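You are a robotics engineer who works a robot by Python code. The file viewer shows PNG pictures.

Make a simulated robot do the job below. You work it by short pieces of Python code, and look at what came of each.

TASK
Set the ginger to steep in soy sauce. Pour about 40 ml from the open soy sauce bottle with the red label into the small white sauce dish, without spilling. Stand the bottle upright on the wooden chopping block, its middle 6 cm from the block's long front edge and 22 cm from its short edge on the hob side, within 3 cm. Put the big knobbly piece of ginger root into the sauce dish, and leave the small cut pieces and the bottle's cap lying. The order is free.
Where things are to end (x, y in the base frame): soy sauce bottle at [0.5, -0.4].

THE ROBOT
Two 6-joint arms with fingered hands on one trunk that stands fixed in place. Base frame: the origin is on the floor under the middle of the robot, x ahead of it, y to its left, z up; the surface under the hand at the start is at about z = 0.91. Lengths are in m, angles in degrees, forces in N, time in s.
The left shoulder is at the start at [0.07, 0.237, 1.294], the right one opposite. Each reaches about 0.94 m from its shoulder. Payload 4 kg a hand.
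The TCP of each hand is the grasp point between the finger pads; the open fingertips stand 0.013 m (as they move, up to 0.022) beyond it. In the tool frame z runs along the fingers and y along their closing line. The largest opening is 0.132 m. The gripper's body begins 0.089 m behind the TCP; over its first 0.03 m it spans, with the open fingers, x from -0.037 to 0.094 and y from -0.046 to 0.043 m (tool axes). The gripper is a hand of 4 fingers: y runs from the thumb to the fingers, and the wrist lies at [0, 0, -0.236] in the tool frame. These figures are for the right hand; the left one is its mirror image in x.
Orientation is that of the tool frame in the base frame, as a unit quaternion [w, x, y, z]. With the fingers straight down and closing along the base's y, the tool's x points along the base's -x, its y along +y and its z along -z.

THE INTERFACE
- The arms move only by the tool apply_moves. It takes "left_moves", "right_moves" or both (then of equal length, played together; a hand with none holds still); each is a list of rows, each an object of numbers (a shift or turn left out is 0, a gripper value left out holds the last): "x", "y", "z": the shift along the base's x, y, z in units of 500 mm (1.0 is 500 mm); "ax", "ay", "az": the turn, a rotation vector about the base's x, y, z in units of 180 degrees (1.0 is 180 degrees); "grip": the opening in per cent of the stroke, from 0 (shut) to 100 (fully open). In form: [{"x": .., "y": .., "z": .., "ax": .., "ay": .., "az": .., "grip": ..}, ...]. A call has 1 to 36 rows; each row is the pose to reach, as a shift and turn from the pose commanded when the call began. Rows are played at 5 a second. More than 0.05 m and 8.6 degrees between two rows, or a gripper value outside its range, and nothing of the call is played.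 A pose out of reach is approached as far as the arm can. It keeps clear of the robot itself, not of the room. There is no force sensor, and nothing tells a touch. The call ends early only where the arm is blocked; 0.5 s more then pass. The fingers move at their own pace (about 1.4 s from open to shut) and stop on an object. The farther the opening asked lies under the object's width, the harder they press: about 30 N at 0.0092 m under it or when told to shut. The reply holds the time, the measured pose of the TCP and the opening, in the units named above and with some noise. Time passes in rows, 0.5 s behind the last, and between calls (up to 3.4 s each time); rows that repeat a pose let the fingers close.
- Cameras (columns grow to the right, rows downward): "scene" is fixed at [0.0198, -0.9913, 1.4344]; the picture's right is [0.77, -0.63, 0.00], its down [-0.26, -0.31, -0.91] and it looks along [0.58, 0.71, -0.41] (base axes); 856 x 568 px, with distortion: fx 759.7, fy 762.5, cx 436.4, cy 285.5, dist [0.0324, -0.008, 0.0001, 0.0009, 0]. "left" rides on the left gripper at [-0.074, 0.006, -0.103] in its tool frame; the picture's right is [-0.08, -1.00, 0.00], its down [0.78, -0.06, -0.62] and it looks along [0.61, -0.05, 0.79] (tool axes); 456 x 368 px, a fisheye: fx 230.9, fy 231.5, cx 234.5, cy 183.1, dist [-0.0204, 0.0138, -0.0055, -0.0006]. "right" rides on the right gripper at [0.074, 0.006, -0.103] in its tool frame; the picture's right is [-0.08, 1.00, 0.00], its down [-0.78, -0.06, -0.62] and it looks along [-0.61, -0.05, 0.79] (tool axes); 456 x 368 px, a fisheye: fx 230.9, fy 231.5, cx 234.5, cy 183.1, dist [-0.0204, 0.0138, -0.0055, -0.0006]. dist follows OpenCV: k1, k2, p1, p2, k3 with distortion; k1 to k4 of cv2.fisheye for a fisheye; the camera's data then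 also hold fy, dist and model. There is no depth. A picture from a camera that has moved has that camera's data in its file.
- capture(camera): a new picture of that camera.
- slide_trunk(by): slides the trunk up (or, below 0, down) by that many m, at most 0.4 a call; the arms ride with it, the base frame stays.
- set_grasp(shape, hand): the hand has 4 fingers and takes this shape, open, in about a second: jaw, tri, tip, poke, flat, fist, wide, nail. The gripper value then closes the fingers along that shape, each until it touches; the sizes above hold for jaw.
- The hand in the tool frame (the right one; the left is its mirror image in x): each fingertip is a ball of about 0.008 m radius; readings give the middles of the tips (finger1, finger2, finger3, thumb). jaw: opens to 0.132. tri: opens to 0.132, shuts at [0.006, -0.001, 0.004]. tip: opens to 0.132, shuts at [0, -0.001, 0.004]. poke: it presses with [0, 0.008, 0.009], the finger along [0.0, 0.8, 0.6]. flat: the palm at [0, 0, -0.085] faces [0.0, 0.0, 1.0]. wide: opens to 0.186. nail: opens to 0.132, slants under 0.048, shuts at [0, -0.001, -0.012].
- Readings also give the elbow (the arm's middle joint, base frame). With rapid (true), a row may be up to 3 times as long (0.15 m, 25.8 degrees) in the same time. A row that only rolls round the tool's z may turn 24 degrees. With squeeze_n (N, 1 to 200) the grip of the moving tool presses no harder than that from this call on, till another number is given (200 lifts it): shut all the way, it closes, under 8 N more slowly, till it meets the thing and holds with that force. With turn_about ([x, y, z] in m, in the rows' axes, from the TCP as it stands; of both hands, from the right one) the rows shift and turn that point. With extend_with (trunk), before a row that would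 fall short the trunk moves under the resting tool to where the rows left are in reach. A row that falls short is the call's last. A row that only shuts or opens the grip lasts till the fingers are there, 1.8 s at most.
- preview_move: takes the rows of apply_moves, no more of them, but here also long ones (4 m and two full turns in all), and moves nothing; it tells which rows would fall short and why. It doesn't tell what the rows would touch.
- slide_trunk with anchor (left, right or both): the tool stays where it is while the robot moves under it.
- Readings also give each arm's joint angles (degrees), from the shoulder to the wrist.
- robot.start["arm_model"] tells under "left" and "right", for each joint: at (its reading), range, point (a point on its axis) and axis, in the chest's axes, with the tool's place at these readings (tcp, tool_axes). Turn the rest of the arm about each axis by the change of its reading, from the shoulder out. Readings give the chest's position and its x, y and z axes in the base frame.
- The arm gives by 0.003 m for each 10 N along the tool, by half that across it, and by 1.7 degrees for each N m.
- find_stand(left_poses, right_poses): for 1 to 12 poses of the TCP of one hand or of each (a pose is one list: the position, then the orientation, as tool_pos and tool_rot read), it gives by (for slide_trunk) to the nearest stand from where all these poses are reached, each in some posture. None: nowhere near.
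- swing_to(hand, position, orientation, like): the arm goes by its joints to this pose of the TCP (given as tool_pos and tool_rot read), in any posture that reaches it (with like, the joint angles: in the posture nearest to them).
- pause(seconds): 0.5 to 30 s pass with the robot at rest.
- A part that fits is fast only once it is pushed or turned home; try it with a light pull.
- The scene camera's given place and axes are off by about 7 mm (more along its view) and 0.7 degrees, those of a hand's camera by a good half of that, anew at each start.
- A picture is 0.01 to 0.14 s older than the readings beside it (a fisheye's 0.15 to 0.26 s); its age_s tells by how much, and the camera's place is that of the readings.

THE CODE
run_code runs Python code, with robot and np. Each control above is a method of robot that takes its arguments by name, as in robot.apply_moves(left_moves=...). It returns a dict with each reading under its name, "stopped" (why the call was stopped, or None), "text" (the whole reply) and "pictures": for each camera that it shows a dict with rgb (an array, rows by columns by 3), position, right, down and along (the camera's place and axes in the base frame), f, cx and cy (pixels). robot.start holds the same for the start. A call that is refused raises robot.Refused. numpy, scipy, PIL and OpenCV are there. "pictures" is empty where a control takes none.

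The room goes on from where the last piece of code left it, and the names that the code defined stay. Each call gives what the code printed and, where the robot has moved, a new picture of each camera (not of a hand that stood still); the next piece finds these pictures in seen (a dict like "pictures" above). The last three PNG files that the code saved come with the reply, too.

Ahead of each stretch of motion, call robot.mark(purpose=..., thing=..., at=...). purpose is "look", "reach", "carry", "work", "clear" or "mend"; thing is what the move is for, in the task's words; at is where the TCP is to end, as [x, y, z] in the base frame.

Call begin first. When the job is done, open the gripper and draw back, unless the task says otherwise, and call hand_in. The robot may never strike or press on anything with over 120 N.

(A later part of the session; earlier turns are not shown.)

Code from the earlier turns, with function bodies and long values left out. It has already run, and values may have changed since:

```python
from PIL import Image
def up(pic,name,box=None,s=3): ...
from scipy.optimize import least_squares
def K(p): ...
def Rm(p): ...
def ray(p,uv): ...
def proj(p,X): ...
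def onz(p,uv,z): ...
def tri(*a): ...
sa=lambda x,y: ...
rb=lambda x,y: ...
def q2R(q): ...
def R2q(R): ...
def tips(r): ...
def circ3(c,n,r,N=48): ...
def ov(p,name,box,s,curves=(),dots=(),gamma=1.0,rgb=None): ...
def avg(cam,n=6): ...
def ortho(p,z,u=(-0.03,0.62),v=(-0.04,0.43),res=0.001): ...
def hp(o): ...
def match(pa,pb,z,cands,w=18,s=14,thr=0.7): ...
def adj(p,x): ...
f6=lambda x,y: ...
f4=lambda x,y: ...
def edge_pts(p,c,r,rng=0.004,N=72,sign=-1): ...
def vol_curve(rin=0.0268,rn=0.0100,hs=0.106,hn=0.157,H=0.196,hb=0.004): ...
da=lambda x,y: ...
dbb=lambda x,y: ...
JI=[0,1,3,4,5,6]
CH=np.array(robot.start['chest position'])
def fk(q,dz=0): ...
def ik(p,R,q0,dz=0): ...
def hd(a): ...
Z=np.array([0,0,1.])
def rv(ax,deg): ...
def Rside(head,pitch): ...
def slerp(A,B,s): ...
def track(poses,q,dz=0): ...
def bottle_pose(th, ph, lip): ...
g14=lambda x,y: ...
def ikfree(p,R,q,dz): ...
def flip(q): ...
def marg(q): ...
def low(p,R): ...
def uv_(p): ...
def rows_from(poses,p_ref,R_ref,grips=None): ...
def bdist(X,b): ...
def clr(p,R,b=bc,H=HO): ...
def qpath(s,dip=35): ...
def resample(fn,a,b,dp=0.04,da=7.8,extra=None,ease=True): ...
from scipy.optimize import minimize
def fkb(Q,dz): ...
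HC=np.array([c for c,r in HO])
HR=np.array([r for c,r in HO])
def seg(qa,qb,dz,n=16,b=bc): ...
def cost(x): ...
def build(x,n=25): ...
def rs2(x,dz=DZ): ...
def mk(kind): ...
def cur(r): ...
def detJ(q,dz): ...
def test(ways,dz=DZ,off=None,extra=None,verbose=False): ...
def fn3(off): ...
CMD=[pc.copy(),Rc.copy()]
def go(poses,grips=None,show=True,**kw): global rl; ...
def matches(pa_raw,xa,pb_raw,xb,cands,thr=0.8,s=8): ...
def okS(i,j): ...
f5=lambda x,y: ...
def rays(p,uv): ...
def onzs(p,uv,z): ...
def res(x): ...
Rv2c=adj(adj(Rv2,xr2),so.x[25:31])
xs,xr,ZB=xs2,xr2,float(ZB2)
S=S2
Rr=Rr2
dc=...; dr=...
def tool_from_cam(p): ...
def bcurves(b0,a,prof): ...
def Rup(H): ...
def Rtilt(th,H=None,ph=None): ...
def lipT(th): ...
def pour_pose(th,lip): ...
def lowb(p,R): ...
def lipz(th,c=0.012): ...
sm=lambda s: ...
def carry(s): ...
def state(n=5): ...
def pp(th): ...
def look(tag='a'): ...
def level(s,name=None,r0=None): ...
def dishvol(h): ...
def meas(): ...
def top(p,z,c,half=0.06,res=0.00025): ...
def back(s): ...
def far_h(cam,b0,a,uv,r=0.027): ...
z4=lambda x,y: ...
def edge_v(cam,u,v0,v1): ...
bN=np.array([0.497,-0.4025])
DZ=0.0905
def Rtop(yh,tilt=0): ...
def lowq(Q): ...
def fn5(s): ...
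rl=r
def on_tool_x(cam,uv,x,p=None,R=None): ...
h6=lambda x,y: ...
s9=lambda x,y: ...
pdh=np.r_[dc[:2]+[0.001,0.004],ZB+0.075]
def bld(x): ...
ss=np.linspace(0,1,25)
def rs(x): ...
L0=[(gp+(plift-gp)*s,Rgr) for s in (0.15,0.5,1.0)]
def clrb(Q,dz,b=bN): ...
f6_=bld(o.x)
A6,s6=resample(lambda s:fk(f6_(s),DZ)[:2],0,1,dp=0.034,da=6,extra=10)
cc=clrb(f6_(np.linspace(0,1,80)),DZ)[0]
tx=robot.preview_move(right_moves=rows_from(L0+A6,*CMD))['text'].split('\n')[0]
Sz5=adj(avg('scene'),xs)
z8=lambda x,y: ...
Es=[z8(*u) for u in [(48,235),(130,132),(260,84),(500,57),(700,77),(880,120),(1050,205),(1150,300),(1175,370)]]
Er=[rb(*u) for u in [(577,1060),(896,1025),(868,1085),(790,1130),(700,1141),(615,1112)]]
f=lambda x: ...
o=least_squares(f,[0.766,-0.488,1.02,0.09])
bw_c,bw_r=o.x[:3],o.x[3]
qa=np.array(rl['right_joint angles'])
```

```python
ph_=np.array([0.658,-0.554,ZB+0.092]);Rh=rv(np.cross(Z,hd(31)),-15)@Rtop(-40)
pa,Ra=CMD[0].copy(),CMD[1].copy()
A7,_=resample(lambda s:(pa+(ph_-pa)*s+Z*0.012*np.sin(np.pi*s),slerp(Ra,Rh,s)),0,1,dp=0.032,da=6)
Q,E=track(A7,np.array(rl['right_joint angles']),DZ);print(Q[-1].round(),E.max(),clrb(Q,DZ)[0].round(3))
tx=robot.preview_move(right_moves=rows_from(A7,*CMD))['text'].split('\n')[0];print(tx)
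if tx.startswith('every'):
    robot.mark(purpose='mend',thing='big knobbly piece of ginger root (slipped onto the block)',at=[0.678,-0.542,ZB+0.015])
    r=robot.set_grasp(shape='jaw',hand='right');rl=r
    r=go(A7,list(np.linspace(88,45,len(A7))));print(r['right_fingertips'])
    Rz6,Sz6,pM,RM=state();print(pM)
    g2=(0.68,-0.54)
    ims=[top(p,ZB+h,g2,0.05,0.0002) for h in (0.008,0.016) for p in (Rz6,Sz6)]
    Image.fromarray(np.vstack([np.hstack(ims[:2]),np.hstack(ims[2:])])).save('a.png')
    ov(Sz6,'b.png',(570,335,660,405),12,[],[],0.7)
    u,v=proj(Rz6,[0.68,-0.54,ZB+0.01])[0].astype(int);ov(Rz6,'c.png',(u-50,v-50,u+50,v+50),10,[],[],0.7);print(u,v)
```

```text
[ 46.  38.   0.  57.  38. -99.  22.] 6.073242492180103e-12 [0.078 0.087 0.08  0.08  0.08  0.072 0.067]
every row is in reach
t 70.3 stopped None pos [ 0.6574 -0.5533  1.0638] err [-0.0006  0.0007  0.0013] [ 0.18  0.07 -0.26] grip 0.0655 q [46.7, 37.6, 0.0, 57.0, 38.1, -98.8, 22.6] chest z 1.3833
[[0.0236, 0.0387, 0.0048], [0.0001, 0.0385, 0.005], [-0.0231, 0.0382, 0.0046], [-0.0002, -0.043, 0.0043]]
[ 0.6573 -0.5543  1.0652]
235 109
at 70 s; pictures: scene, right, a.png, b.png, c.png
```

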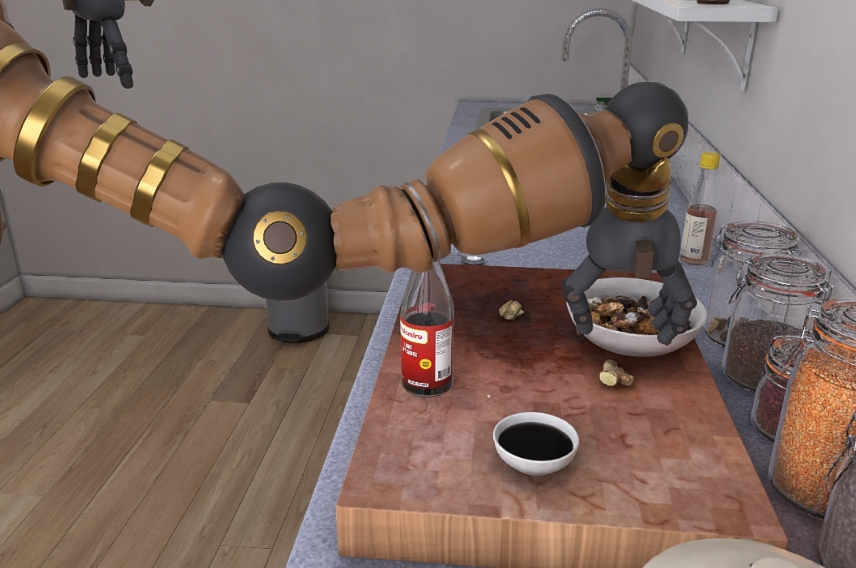

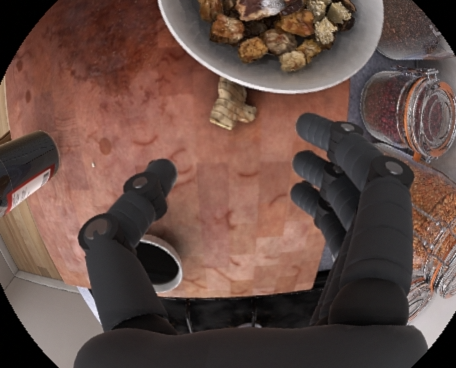

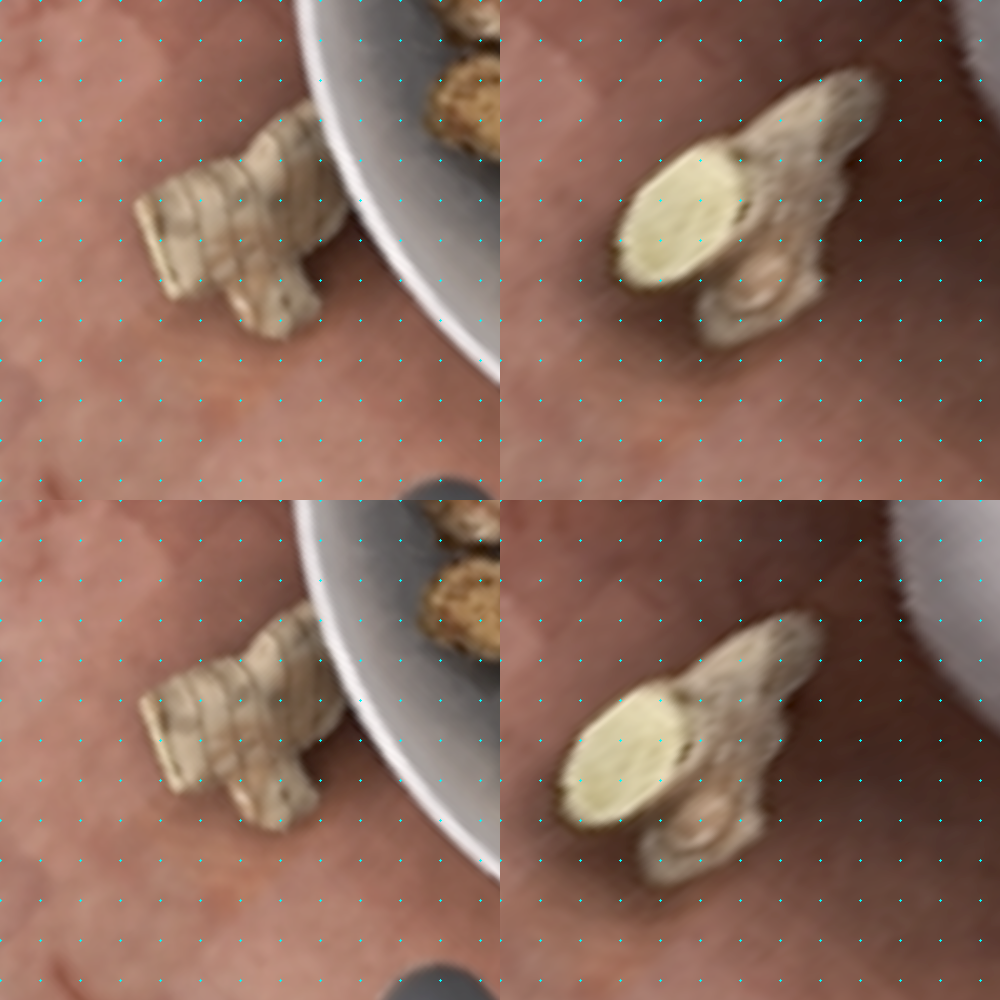

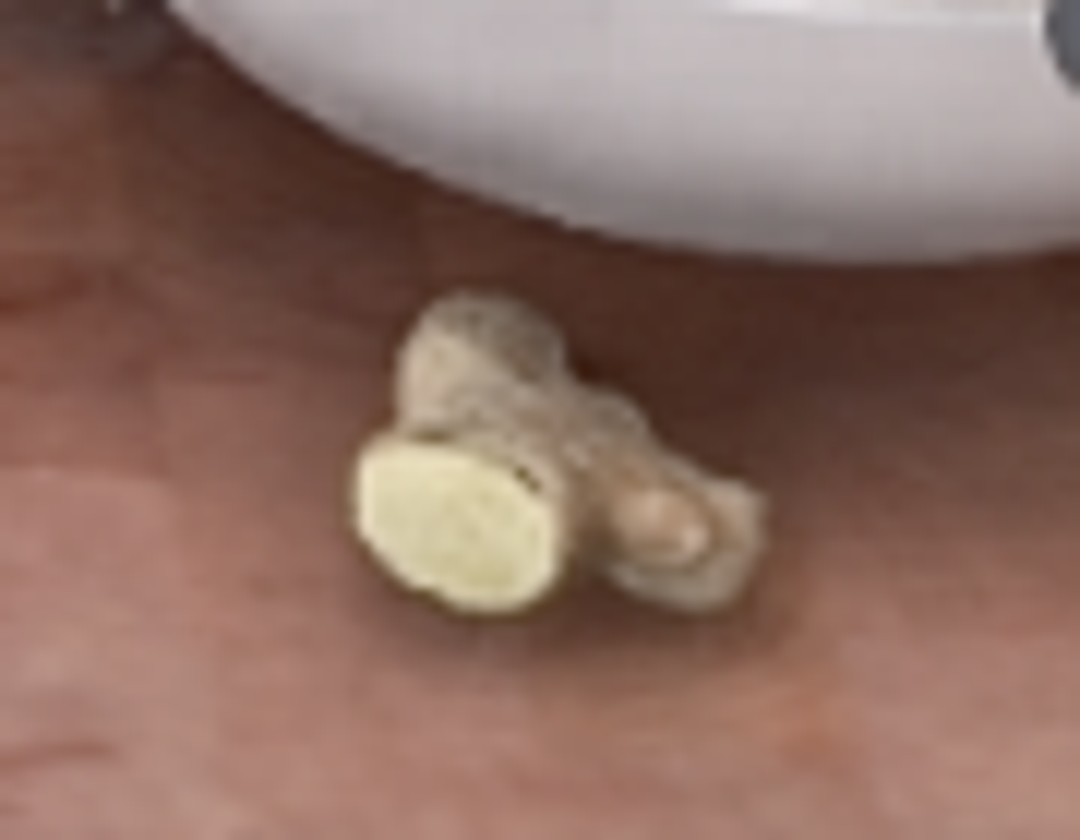

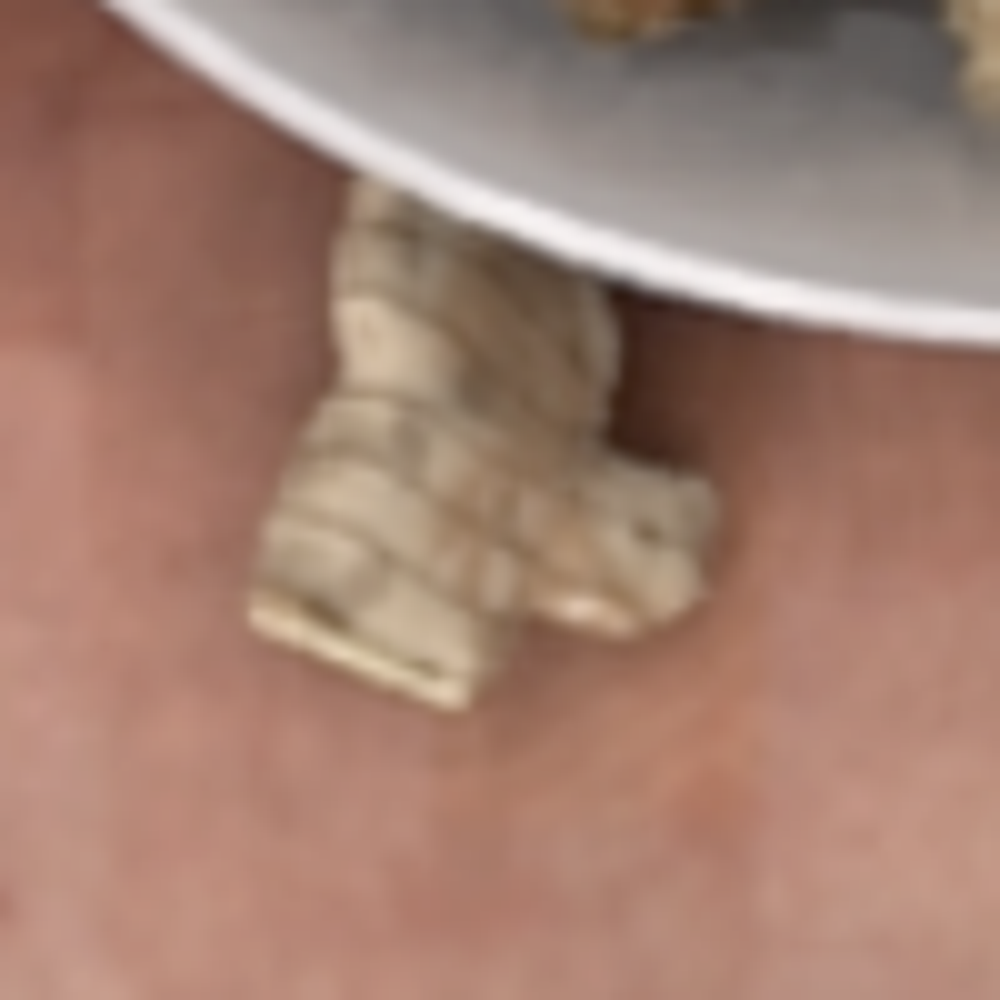

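```python
s12=lambda x,y:(570+x/12-.5,335+y/12-.5);h10=lambda x,y:(185+x/10-.5,59+y/10-.5)
og=np.array([0.682,-0.532,ZB]);st=lambda X:np.array([(X-og)@hd(28),(X-og)@hd(-62),X[2]-ZB])
for nm,a,b in (('bump',(660,530),(585,608)),('knob corner',(750,500),(705,495)),('cutL',(358,490),(255,612)),('cutR',(558,540),(465,703)),('cut mid',(458,528),(360,660)),('lobe',(625,415),(610,340))):
    X,e=tri((Sz6,s12(*a)),(Rz6,h10(*b)));print(nm,X,st(X),e)
def handpts(yf,yt):
    # yf: tip y of the three fingers, yt: thumb tip y ; capsule samples (centre, radius)
    out=[]
    def chain(x,pts,rs):
        for k in range(len(pts)-1):
            for t in np.linspace(0,1,5): out.append((np.r_[x,(1-t)*np.array(pts[k])+t*np.array(pts[k+1])],rs[k]*(1-t)+rs[k+1]*t))
    for x,y in zip((0.023,0,-0.023),yf):
        chain(x,[(y,0.005),(np.interp(y,[.005,.0153,.030,.074],[.025,.032,.045,.075]),-0.011),(np.interp(y,[.005,.0153,.030,.074],[.040,.0435,.0525,.068]),-0.044),(0.032,-0.09)],[.0085,.011,.0115,.011])
    y=-yt;chain(0,[(-y,0.004),(-np.interp(y,[.006,.0177,.039,.076],[.019,.0275,.045,.072]),-0.0165),(-np.interp(y,[.006,.0177,.039,.076],[.042,.047,.0555,.068]),-0.044),(-0.03,-0.09)],[.009,.013,.015,.013])
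    return np.array([c for c,r in out]),np.array([r for c,r in out])
bp_h=np.linspace(0,bw_c[2]-ZB,30);bp_r=np.interp(bp_h,[0,0.02,0.04,0.0556],[0.04,0.069,0.082,0.0875])
def bowlclr(p,R,H):
    X=p+H[0]@R.T;rr=np.linalg.norm(X[:,:2]-bw_c[:2],axis=1);h=X[:,2]-ZB
    return (np.hypot(rr[:,None]-bp_r,h[:,None]-bp_h).min(1)-H[1]).min()
def grasp2(head,lean=0):
    y=hd(head);R=rv(y,lean)@Rtop(head);x=Rtop(head)[:,0]
    knob=og-0.005*hd(28)+0.0165*hd(-62)
    mid=knob-0.0115*x+0.0105*y   # middle finger's centre when seated
    # thumb seat on the straight side
    k=((mid-og)@hd(-62)+0.0165)/(y@hd(-62));th=mid-k*y
    return (mid+th)/2+0.001*y+Z*0.0138,R,k,st(mid),st(th)
for head in (-62,-72,-80):
  for lean in (0,-5):
    p,R,k,a,b=grasp2(head,lean);q,e=ikfree(p,R,np.array(rl['right_joint angles']),DZ)
    print(head,lean,R[:,2].round(2),p,round(k,4),a,b,'bowl open',round(bowlclr(p,R,handpts([.036]*3,-.038)),4),'shut',round(bowlclr(p,R,handpts([.018,.022,.006],-.022)),4),q.round()[JI],'bottle',clrb(q[None],DZ)[0].round(3))
```

```text
bump [ 0.6778 -0.5498  0.9811] [-0.0121  0.0138  0.0107] [np.float64(0.001), np.float64(0.001)]
knob corner [ 0.6923 -0.5501  0.9794] [0.0006 0.0209 0.0089] [np.float64(0.0013), np.float64(0.0013)]
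cutL [ 0.6577 -0.529   0.9832] [-0.02   -0.0141  0.0127] [np.float64(0.0012), np.float64(0.0012)]
cutR [ 0.6646 -0.5477  0.9839] [-0.0228  0.0057  0.0135] [np.float64(0.0012), np.float64(0.0012)]
cut mid [ 0.6608 -0.5387  0.9824] [-0.0218 -0.004   0.0119] [np.float64(0.0011), np.float64(0.0011)]
lobe [ 0.6954 -0.5336  0.9802] [0.0111 0.0077 0.0098] [np.float64(0.0022), np.float64(0.0022)]
-62 0 [ 0.  0. -1.] [ 0.6704 -0.5453  0.9843] 0.0435 [-0.0165  0.027   0.    ] [-0.0165 -0.0165  0.    ] bowl open 0.0136 shut 0.0086 [ 58.  27.  30.  14. -91.  39.] bottle [0.011]
-62 -5 [-0.08 -0.04 -1.  ] [ 0.6704 -0.5453  0.9843] 0.0435 [-0.0165  0.027   0.    ] [-0.0165 -0.0165  0.    ] bowl open 0.01 shut 0.0055 [ 69.  25.  12.   5. -85.  38.] bottle [0.032]
-72 0 [ 0.  0. -1.] [ 0.6715 -0.5434  0.9843] 0.042 [-0.0181  0.0248  0.    ] [-0.0109 -0.0165  0.    ] bowl open 0.0156 shut 0.0141 [ 59.  27.  30.  14. -91.  49.] bottle [0.01]
-72 -5 [-0.08 -0.03 -1.  ] [ 0.6715 -0.5434  0.9843] 0.042 [-0.0181  0.0248  0.    ] [-0.0109 -0.0165  0.    ] bowl open 0.0119 shut 0.0104 [ 62.  25.  25.   8. -93.  48.] bottle [0.011]
-80 0 [ 0.  0. -1.] [ 0.6724 -0.5418  0.9843] 0.0415 [-0.0192  0.0229  0.    ] [-0.0064 -0.0165  0.    ] bowl open 0.0071 shut 0.0063 [ 59.  27.  29.  14. -91.  57.] bottle [0.01]
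-80 -5 [-0.09 -0.02 -1.  ] [ 0.6724 -0.5418  0.9843] 0.0415 [-0.0192  0.0229  0.    ] [-0.0064 -0.0165  0.    ] bowl open 0.0033 shut 0.0025 [ 69.  25.  11.   6. -86.  55.] bottle [0.033]
at 70 s; pictures: none, as the robot has not moved
```

```python
qa=np.array(rl['right_joint angles']);dzc=rl['chest position'][2]-CH[2]
_,_,ps=fk(qa,dzc);el,wr,sh=ps[3],ps[5],ps[1];print(el,rl['right_elbow'],wr,ps[4])
TS=np.array([0,0.17,0.25,0.32,0.40,0.5,0.6,0.7,0.78,1.0]);RS=np.array([.054,.036,.040,.044,.042,.055,.062,.066,.066,.045])
cs=[el+(wr-el)*t for t in TS]+[el+(sh-el)*t for t in (0.2,0.4,0.6)];rs_=list(RS)+[.045,.045,.05]
ov(Sz6,'a.png',(0,20,720,400),2,[circ3(c,c-S['position'],r) for c,r in zip(cs,rs_)],cs,0.8)
def clr2(q,dz=DZ):
    _,_,ps=fk(q,dz);el,wr,sh=ps[3],ps[5],ps[1];t=np.linspace(0,1,41);X=np.vstack([el+np.outer(t,wr-el),el+np.outer(t[:25],sh-el)]);r=np.r_[np.interp(t,TS,RS),[.048]*25]
    d=np.array([bdist(x,bN) for x in X])-r;return round(d.min(),3),int(d.argmin())
p,R,k,a,b=grasp2(-72,0);q,e=ikfree(p,R,qa,DZ);print(clr2(q),fk(q,DZ)[2][[3,5]],clr2(qa))
for t in (4,8):
    R2=rv(R[:,0],t)@R;q,e=ikfree(p,R2,qa,DZ);print(t,R2[:,2].round(2),q.round(),clr2(q))
    R2=rv(R[:,0],-t)@R;q,e=ikfree(p,R2,qa,DZ);print(-t,R2[:,2].round(2),q.round(),clr2(q))
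```

```text
[ 0.2997 -0.4566  1.2117] [0.2971, -0.4542, 1.2096] [ 0.6068 -0.586   1.2926] [ 0.4003 -0.5089  1.2195]
(np.float64(0.032), 20) [[ 0.3603 -0.4011  1.2445]
 [ 0.6714 -0.5434  1.2206]] (np.float64(0.086), 20)
4 [-0.02  0.07 -1.  ] [ 68.  27.   0.  12.  13. -85.  45.] (np.float64(0.059), 20)
-4 [ 0.02 -0.07 -1.  ] [ 54.  27.   0.  38.  12. -92.  51.] (np.float64(0.016), 20)
8 [-0.04  0.13 -0.99] [ 62.  28.   0.  24.  18. -94.  45.] (np.float64(0.046), 20)
-8 [ 0.04 -0.13 -0.99] [ 50.  26.   0.  45.  10. -93.  53.] (np.float64(0.002), 20)
at 70 s; pictures: a.png
```

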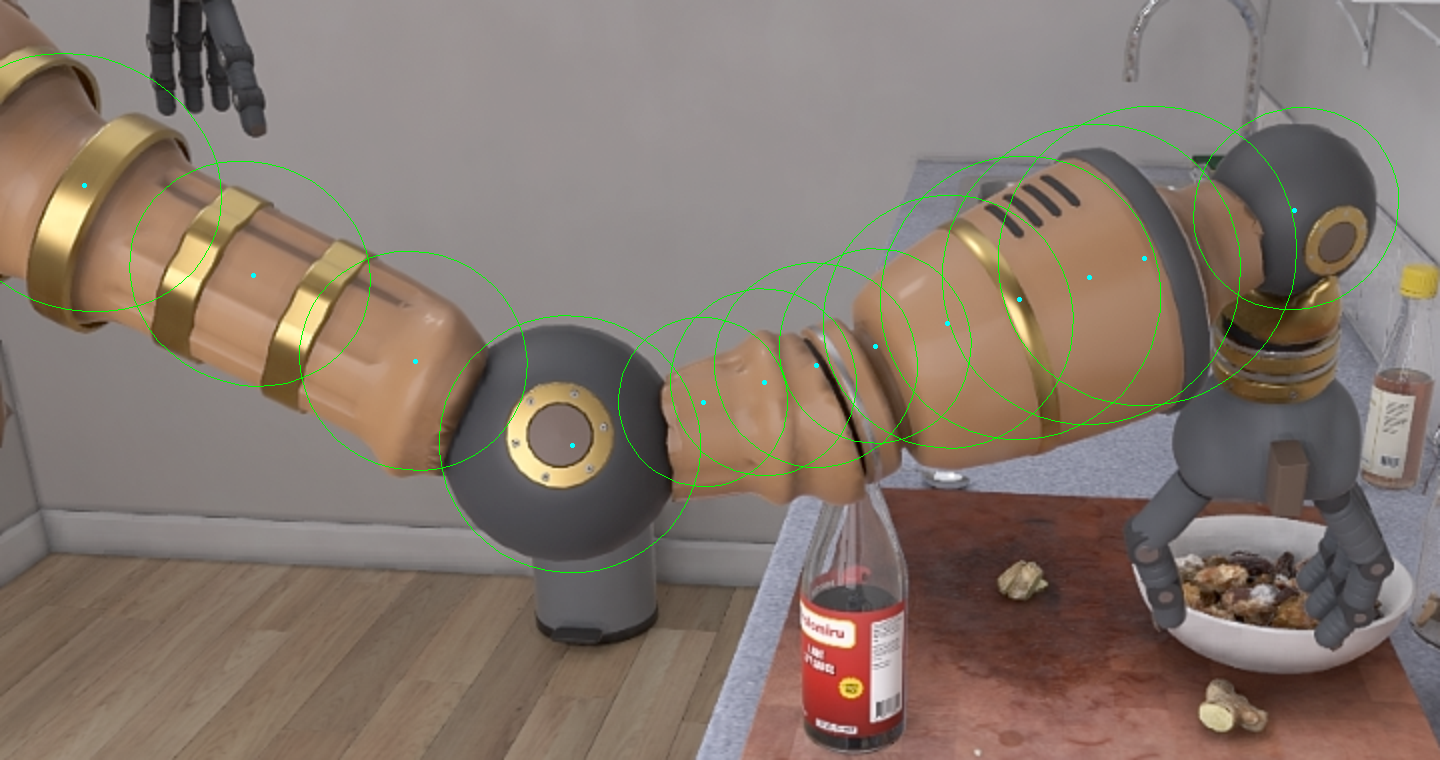

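```python
def armsph(q,dz):
    _,_,ps=fk(q,dz);sh,el,j5,wr=ps[1],ps[3],ps[4],ps[5]
    t=np.linspace(0,1,21);t2=np.linspace(0,1,7)
    X=np.vstack([j5+np.outer(t,wr-j5),el+np.outer(t2,j5-el),el+np.outer(t[:12],sh-el)])
    return X,np.r_[np.interp(t,[0,0.1,0.2,0.45,0.66,0.8,1],[.040,.04,.048,.057,.058,.045,.04]),np.interp(t2,[0,0.45,1],[.052,.036,.04]),[.046]*12]
def clr2(q,dz=DZ):
    X,r=armsph(q,dz);return round(float((np.array([bdist(x,bN) for x in X])-r).min()),3)
X,r_=armsph(qa,dzc);ov(Sz6,'a.png',(0,20,720,400),2,[circ3(c,c-S['position'],r) for c,r in zip(X[::2],r_[::2])],[],0.8)
pr,Rr_=cur(rl);CMD[0],CMD[1]=(pM+pr)/2,slerp(RM,Rr_,0.5);pa,Ra=CMD[0].copy(),CMD[1].copy()
g2p,g2R,k,a,b=grasp2(-73,0);g2R=rv(g2R[:,0],1.5)@g2R;g2p[2]=ZB+0.0148
def desc(s):
    m=sm(s/0.62);p=pa+(g2p-pa)*np.array([m,m,sm(s)])
    return p-hd(28)*0.006*np.sin(np.pi*min(1,s))**2,slerp(Ra,g2R,sm(s/0.72))
D2=[desc(s) for s in np.linspace(0,1,13)[1:]]
q=qa
for p,R in D2:
    q,e=ikfree(p,R,q,DZ);print(p.round(3),q.round()[JI],round(e,1),'bottle',clr2(q),'bowl',round(bowlclr(p,R,handpts([.037]*3,-.039)),3))
print(robot.preview_move(right_moves=rows_from(D2,*CMD))['text'])
```

```text
[ 0.658 -0.553  1.063] [ 46.  37.  57.  38. -99.  24.] 0.0 bottle 0.087 bowl 0.035
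[ 0.659 -0.553  1.059] [ 47.  37.  56.  35. -99.  27.] 0.0 bottle 0.081 bowl 0.03
[ 0.66  -0.551  1.052] [  48.   35.   55.   32. -100.   31.] 0.0 bottle 0.072 bowl 0.024
[ 0.661 -0.55   1.044] [  50.   34.   52.   28. -100.   36.] 0.0 bottle 0.062 bowl 0.018
[ 0.663 -0.549  1.035] [  52.   32.   48.   24. -100.   40.] 0.0 bottle 0.053 bowl 0.015
[ 0.665 -0.547  1.025] [ 54.  30.  43.  21. -99.  44.] 0.0 bottle 0.045 bowl 0.016
[ 0.666 -0.546  1.015] [ 57.  29.  38.  18. -97.  47.] 0.0 bottle 0.04 bowl 0.021
[ 0.668 -0.545  1.006] [ 58.  28.  33.  16. -95.  49.] 0.0 bottle 0.038 bowl 0.019
[ 0.669 -0.545  0.998] [ 59.  28.  30.  15. -93.  49.] 0.0 bottle 0.035 bowl 0.017
[ 0.67  -0.544  0.991] [ 60.  28.  28.  14. -92.  49.] 0.0 bottle 0.033 bowl 0.016
[ 0.671 -0.543  0.987] [ 61.  27.  26.  14. -91.  49.] 0.0 bottle 0.032 bowl 0.015
[ 0.672 -0.543  0.985] [ 61.  27.  25.  14. -90.  49.] 0.0 bottle 0.032 bowl 0.014
every row is in reach
right fingertips at the last pose, as now bent (base frame): [[0.705, -0.573, 0.977], [0.683, -0.58, 0.977], [0.661, -0.586, 0.977], [0.659, -0.501, 0.98]]
at 70 s; pictures: scene, a.png
```

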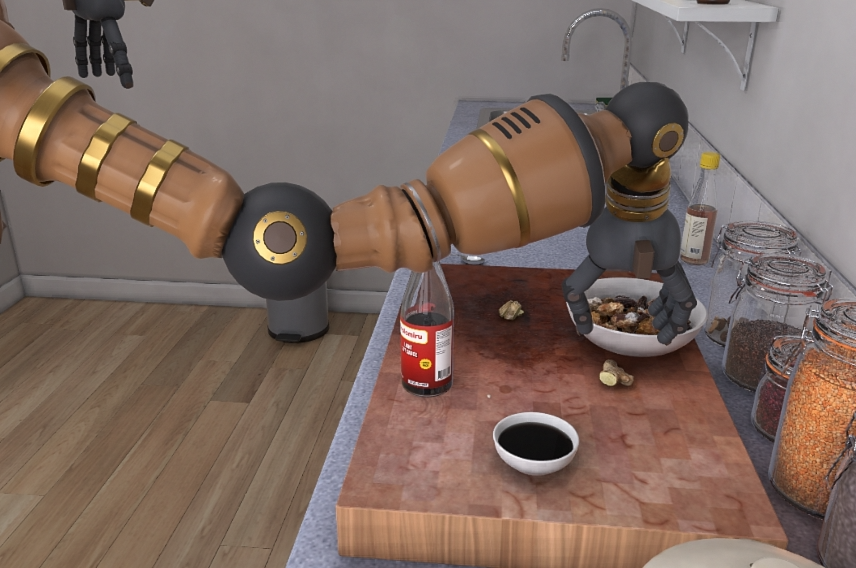

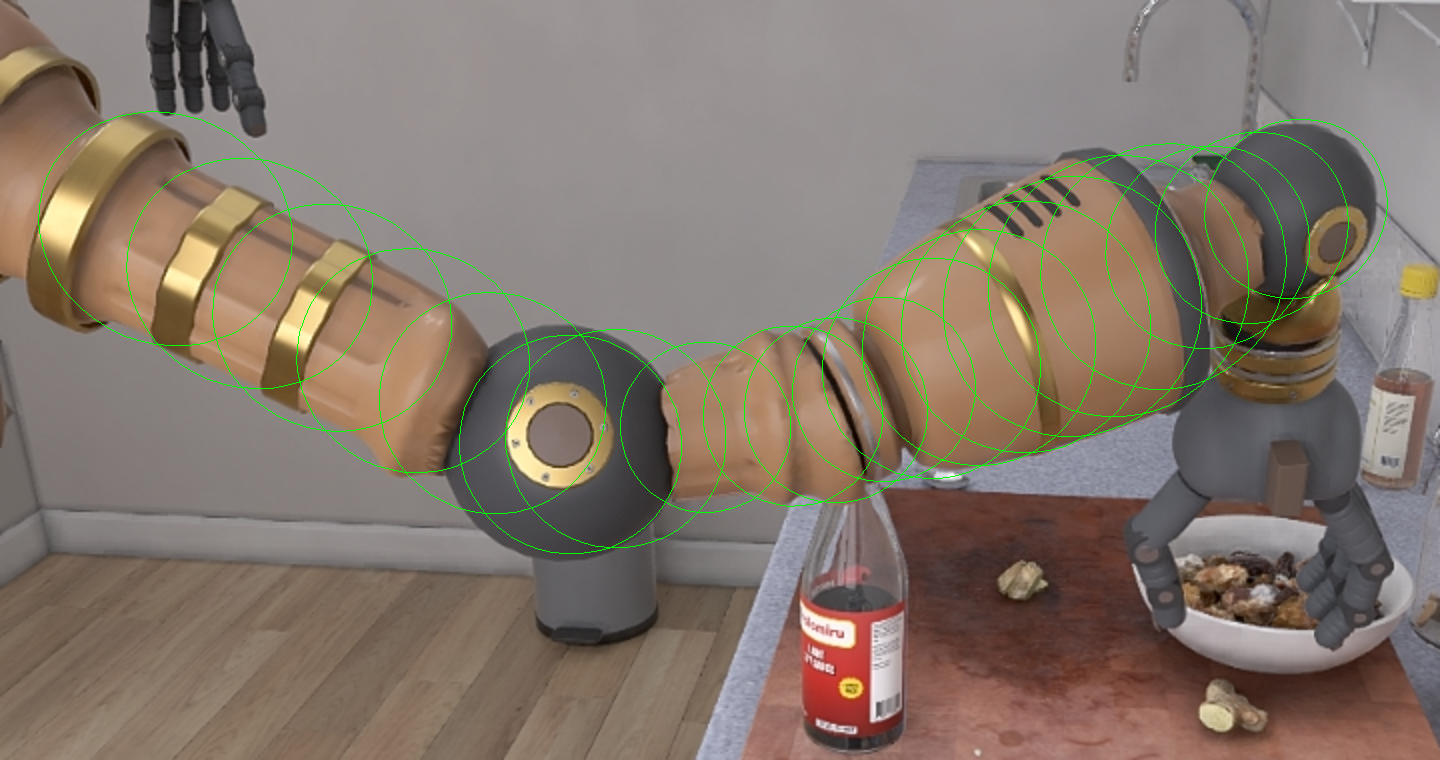

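```python
g2p[2]=ZB+0.0163
D2=[desc(s) for s in np.linspace(0,1,12)[1:]]
robot.mark(purpose='mend',thing='big knobbly piece of ginger root (grip it anew)',at=[float(v) for v in g2p])
r=go(D2,[44]*len(D2));print(r['right_fingertips']);print(tips(r))
Rz7,Sz7,pM,RM=state(4);print(pM)
T2=pM+np.array(r['right_fingertips'])@RM.T;print([st(t) for t in T2])
ov(Rz7,'a.png',(130,90,340,260),6,[circ3(t,t-Rz7['position'],0.008) for t in T2],T2,0.7)
ov(Sz7,'b.png',(560,320,690,420),9,[circ3(t,t-S['position'],0.008) for t in T2],T2,0.7)
```

```text
t 73.1 stopped None pos [ 0.6708 -0.5434  0.9845] err [-0.0008 -0.0002 -0.0023] [-0.24  0.09  0.14] grip 0.058 q [61.5, 27.2, 0.0, 24.5, 13.5, -89.8, 48.3] chest z 1.3833
[[0.023, 0.037, 0.0051], [-0.0005, 0.0372, 0.005], [-0.0228, 0.038, 0.0054], [-0.0001, -0.0386, 0.0042]]
[[ 0.7036 -0.5719  0.9785]
 [ 0.6812 -0.579   0.9787]
 [ 0.6602 -0.5863  0.9783]
 [ 0.6593 -0.5065  0.9812]]
[ 0.6716 -0.5437  0.9859]
[array([0.0009, 0.046 , 0.0096]), array([-0.0222,  0.0417,  0.0097]), array([-0.0443,  0.0383,  0.0093]), array([-0.0074, -0.0326,  0.0121])]
at 73 s; pictures: scene, right, a.png, b.png
```

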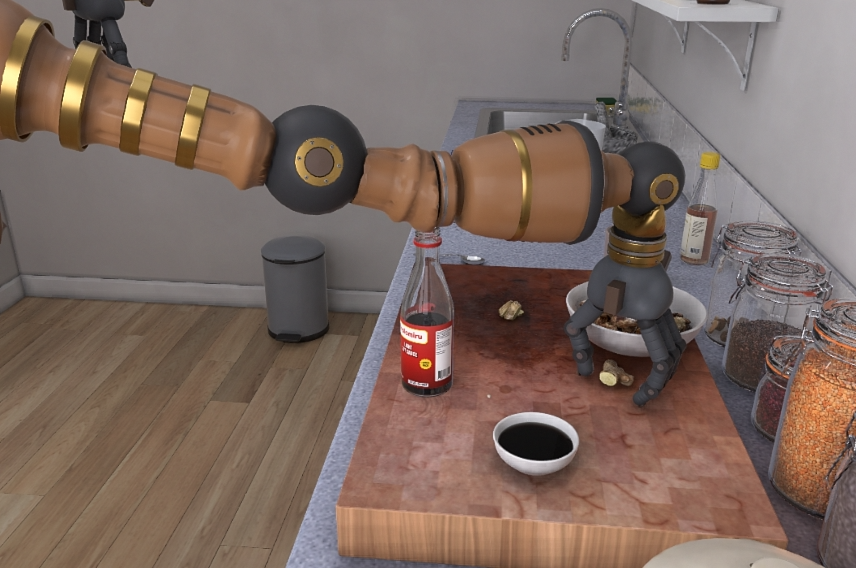

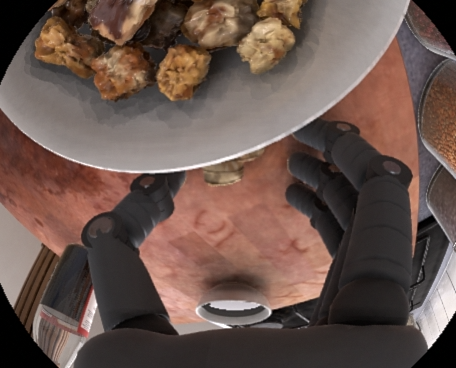

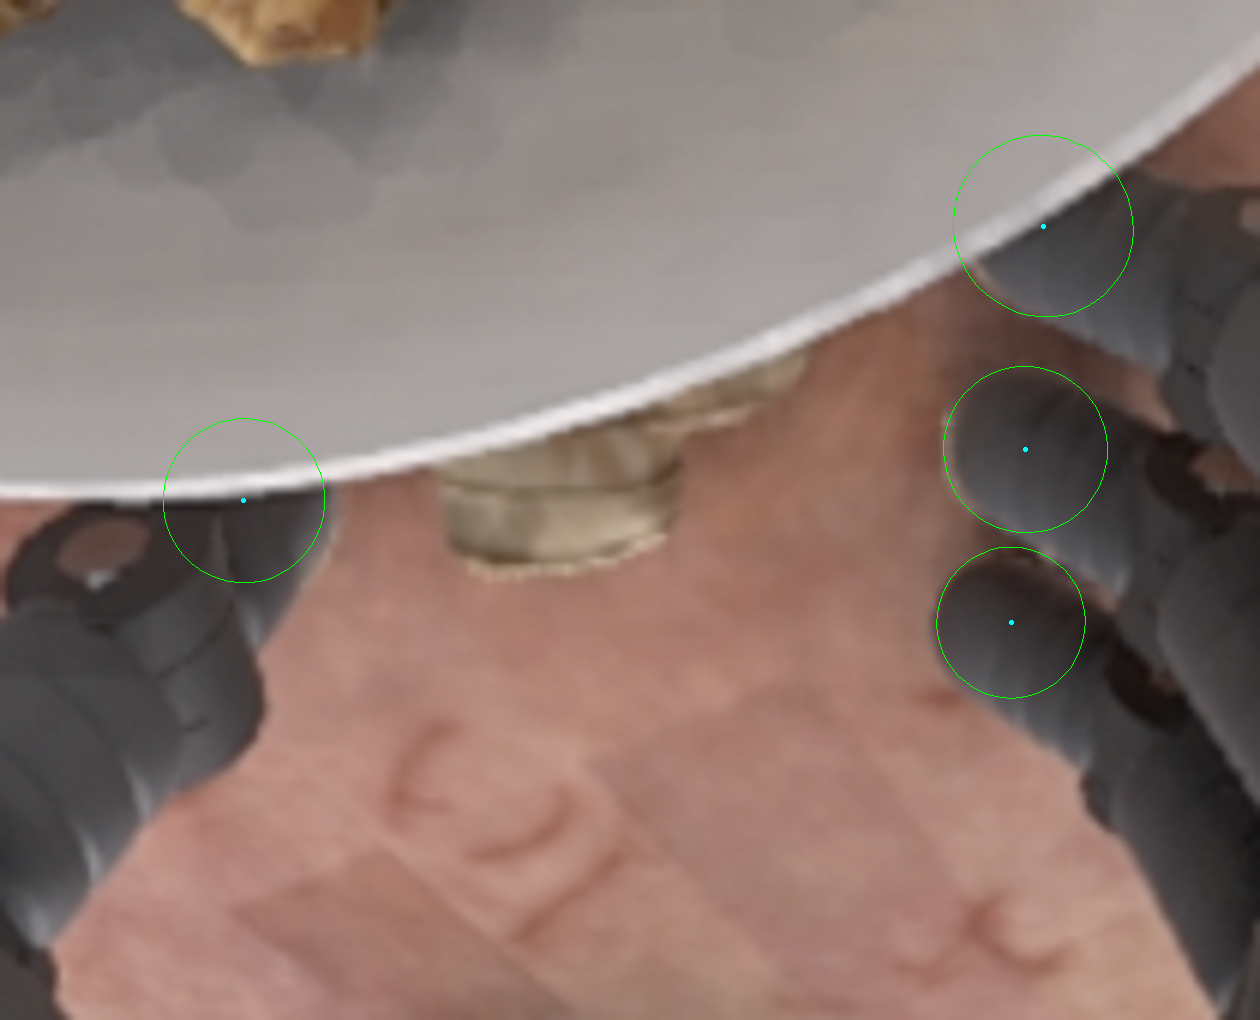

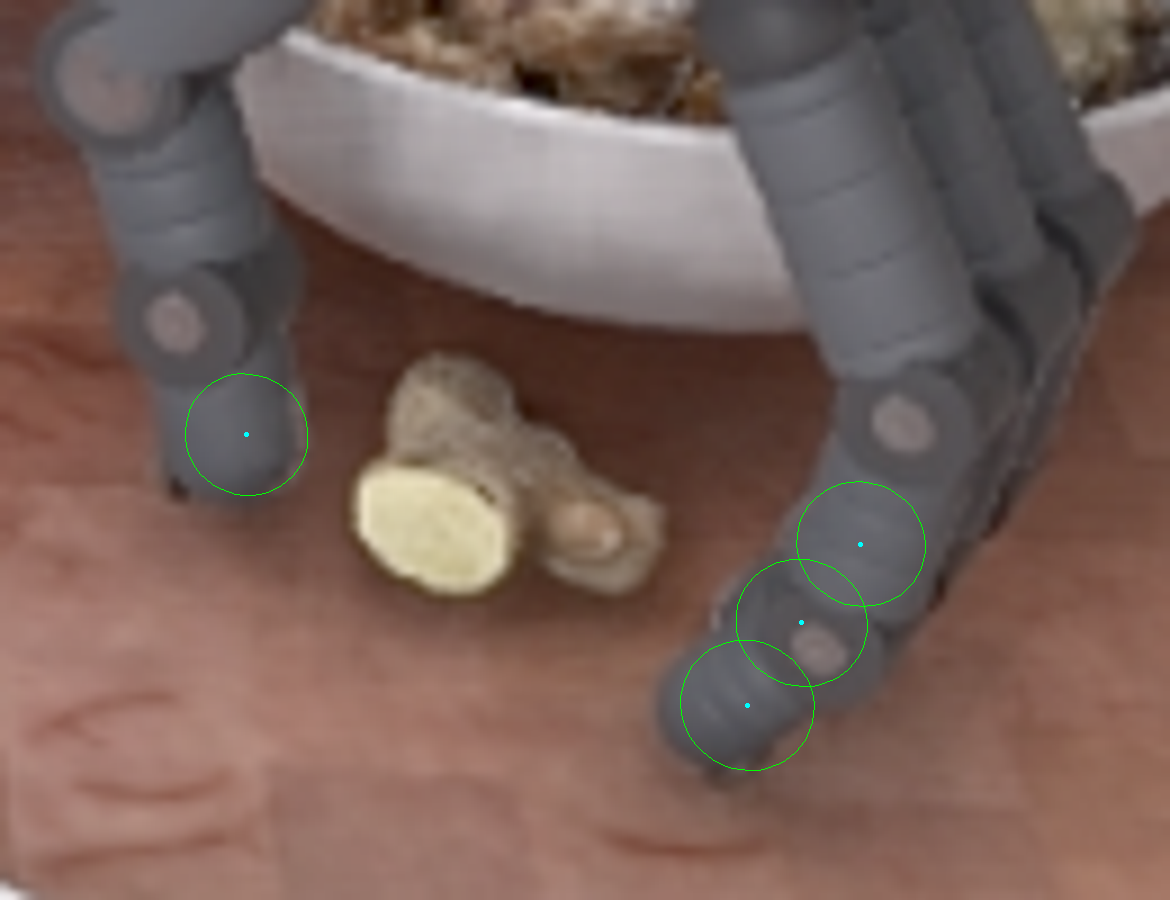

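```python
r=go([(g2p,g2R)],[0],squeeze_n=10);print(r['right_fingertips'])
Rz8,Sz8,pM,RM=state(3);print(pM)
T2=pM+np.array(r['right_fingertips'])@RM.T;print([st(t) for t in T2])
ov(Rz8,'a.png',(130,90,340,260),6,[],T2,0.7)
ov(Sz8,'b.png',(560,320,690,420),9,[],T2,0.7)
```

```text
t 75.7 stopped None pos [ 0.6688 -0.543   0.9857] err [-0.0028  0.0002 -0.0011] [-0.13  0.1   0.14] grip 0.0208 q [61.4, 27.3, 0.0, 24.7, 13.7, -89.9, 48.3] chest z 1.3824
[[0.0227, 0.0237, 0.0056], [-0.0007, 0.0145, 0.0061], [-0.0234, 0.0059, 0.004], [0.0, -0.0208, 0.0026]]
[ 0.6714 -0.5447  0.9857]
[array([0.0025, 0.0337, 0.0091]), array([-0.0188,  0.0202,  0.0088]), array([-0.0394,  0.0075,  0.0111]), array([-0.0114, -0.0143,  0.013 ])]
at 76 s; pictures: scene, right, a.png, b.png
```

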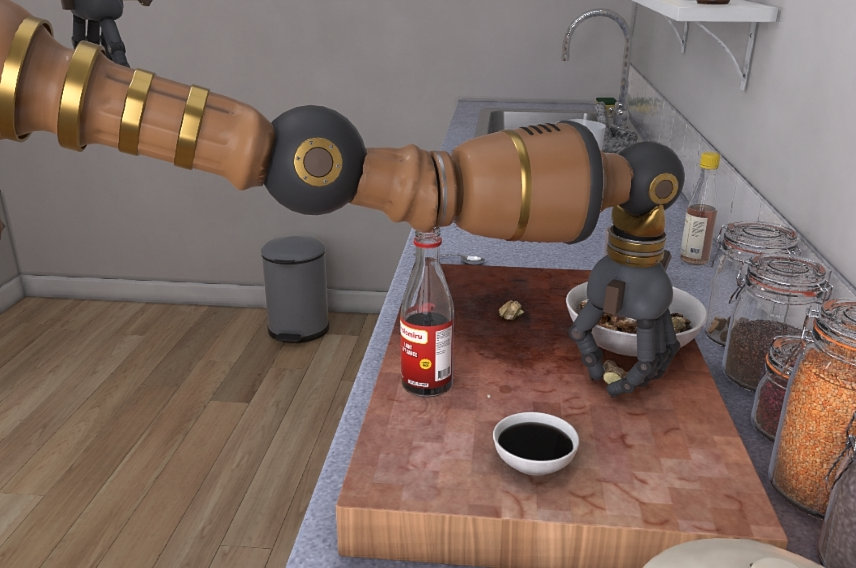

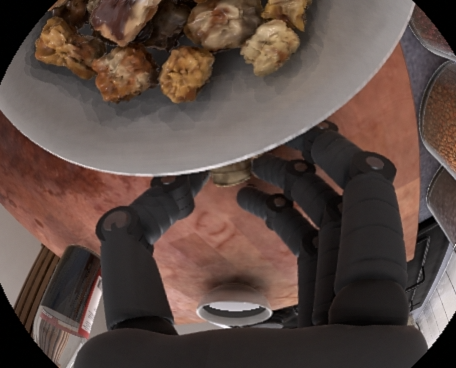

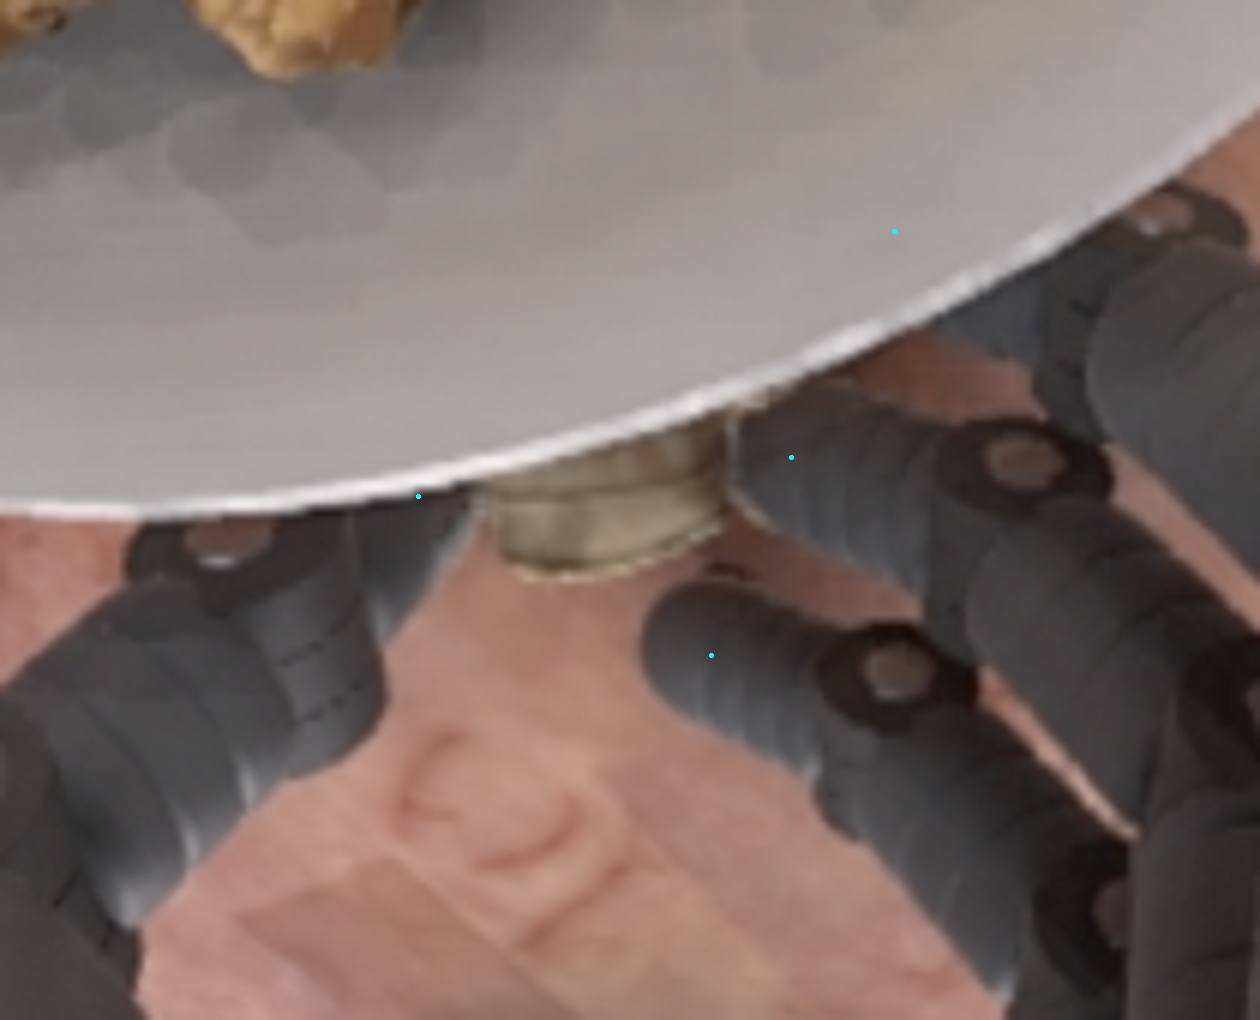

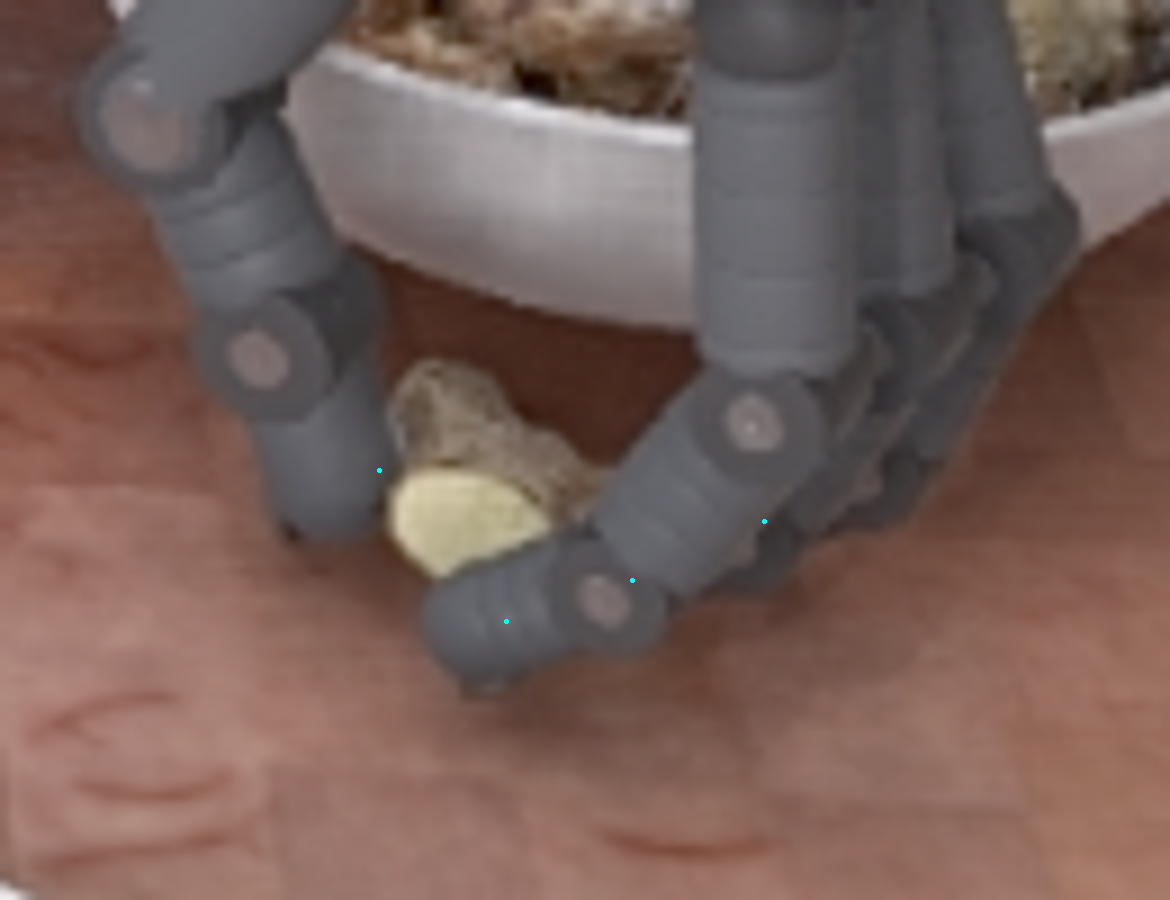

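```python
# ginger as spheres (s,t,h,r), shifted 3 mm by the closing
GS=np.array([[-0.015,-0.003,0.0115,0.0095],[-0.006,-0.001,0.0105,0.0100],[0.003,0.0,0.0095,0.0095],[0.011,0.003,0.0085,0.008],[0.012,-0.007,0.009,0.008],[0.022,-0.008,0.008,0.007],[-0.006,0.012,0.008,0.0075],[-0.004,0.018,0.007,0.0065]])
GW=og+np.outer(GS[:,0],hd(28))+np.outer(GS[:,1]+0.003,hd(-62))+np.outer(GS[:,2],Z)
GT=(GW-pM)@RM;GR=GS[:,3];gcom=np.average(GT,0,weights=GR**3);print(gcom)
dc2=dc+np.r_[0.0022*hd(-35)[:2]+0.0018*hd(55)[:2],0]*0.6;print(dc2)
ph=np.r_[0.007,0.007,0.007,0.0102,0.014,0.0179,0.022,0.030,0.030,0.02,0.01];prr=np.r_[0,0.008,0.016,0.0265,0.0323,0.0353,0.0376,0.040,0.0426,0.040,0.033]
tt=np.linspace(0,10,120);ph=np.interp(tt,range(11),ph);prr=np.interp(tt,range(11),prr)
def dishclr(p,R,H):
    X=p+H[0]@R.T;rr=np.linalg.norm(X[:,:2]-dc2[:2],axis=1);h=X[:,2]-ZB
    d=np.hypot(rr[:,None]-prr,h[:,None]-ph).min(1);below=(rr<0.04)&(h<np.interp(rr,prr[:84],ph[:84]))
    return np.minimum(np.where(below,-d,d)-H[1],h-H[1])
Hc=handpts([.0237,.0145,.006],-.021);Ho=handpts([.027]*3,-.029);Hm=handpts([.024,.02,.016],-.025)
qa=np.array(rl['right_joint angles'])
def rel(x,head):
    R0_=Rtop(head);R=rv(R0_[:,1],x[3])@rv(R0_[:,0],x[4])@R0_;return np.r_[dc2[:2],ZB]+x[:3]/1000-R@gcom,R
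for head in (-40,-73,-110,-150):
  for lim in (0.01,12,22):
    def con(x):
        p,R=rel(x,head);return np.r_[[1000*(dishclr(p,R,H).min()-0.0035) for H in (Hc,Ho,Hm)],1000*(dishclr(p,R,(GT,GR)).min()-0.0015)]
    o=minimize(lambda x:x[2]+0.03*(x[0]**2+x[1]**2),[0,0,45,0,0],method='SLSQP',constraints=[dict(type='ineq',fun=con)],bounds=[(-9,9),(-9,9),(15,60),(-lim,lim),(-lim,lim)])
    p,R=rel(o.x,head);q,e=ikfree(p,R,[17,55,0,80,55,-100,60],DZ);print(head,lim,o.x.round(1),R[:,2].round(2),q.round()[JI],round(e,1),clr2(q))
```

```text
[ 0.0144 -0.0056  0.0058]
[ 0.4928 -0.5811  1.0004]
-40 0.01 [ 0.1 -0.2 41.2 -0.  -0. ] [ 0. -0. -1.] [  15.   57.   83.   55. -102.   34.] 0.0 0.145
-40 12 [  1.4   0.8  33.9  -7.  -12. ] [ 0.08 -0.22 -0.97] [  8.  57.  95.  44. -97.  41.] 0.0 0.107
-40 22 [  3.6  -1.2  32.7 -18.3 -20.2] [ 0.07 -0.45 -0.89] [   9.   49.  100.   23. -103.   37.] 0.0 0.053
-73 0.01 [-0.  -0.2 41.2 -0.  -0. ] [-0. -0. -1.] [  13.   58.   86.   57. -101.   69.] 0.0 0.147
-73 12 [  1.6  -0.1  33.9  -7.  -12. ] [-0.05 -0.23 -0.97] [  15.   50.   91.   36. -108.   69.] 0.0 0.092
-73 22 [  2.4  -3.1  32.7 -18.2 -20.2] [-0.18 -0.42 -0.89] [  20.   40.   88.   11. -117.   57.] 0.0 0.033
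-110 0.01 [-0.1 -0.1 41.2 -0.  -0. ] [-0. -0. -1.] [  12.   59.   88.   58. -100.  108.] 0.0 0.143
-110 12 [  1.2  -1.1  33.9  -7.  -12. ] [-0.18 -0.15 -0.97] [  22.   46.   83.   33. -117.  100.] 0.0 0.082
-110 22 [  0.3  -3.9  32.7 -17.3 -19.9] [-0.38 -0.22 -0.9 ] [  31.   37.   73.   12. -125.   87.] 0.0 0.045
-150 0.01 [-0.2 -0.  41.2 -0.  -0. ] [-0.  0. -1.] [  12.   57.   89.   57. -102.  149.] 0.0 0.133
-150 12 [  0.2  -1.6  33.9  -7.  -12. ] [-0.24 -0.   -0.97] [  27.   45.   75.   38. -120.  137.] 0.0 0.096
-150 22 [ -2.4  -3.   32.7 -18.6 -20.3] [-0.45  0.09 -0.89] [  40.   38.   56.   23. -127.  123.] 0.0 0.083
at 76 s; pictures: none, as the robot has not moved
```

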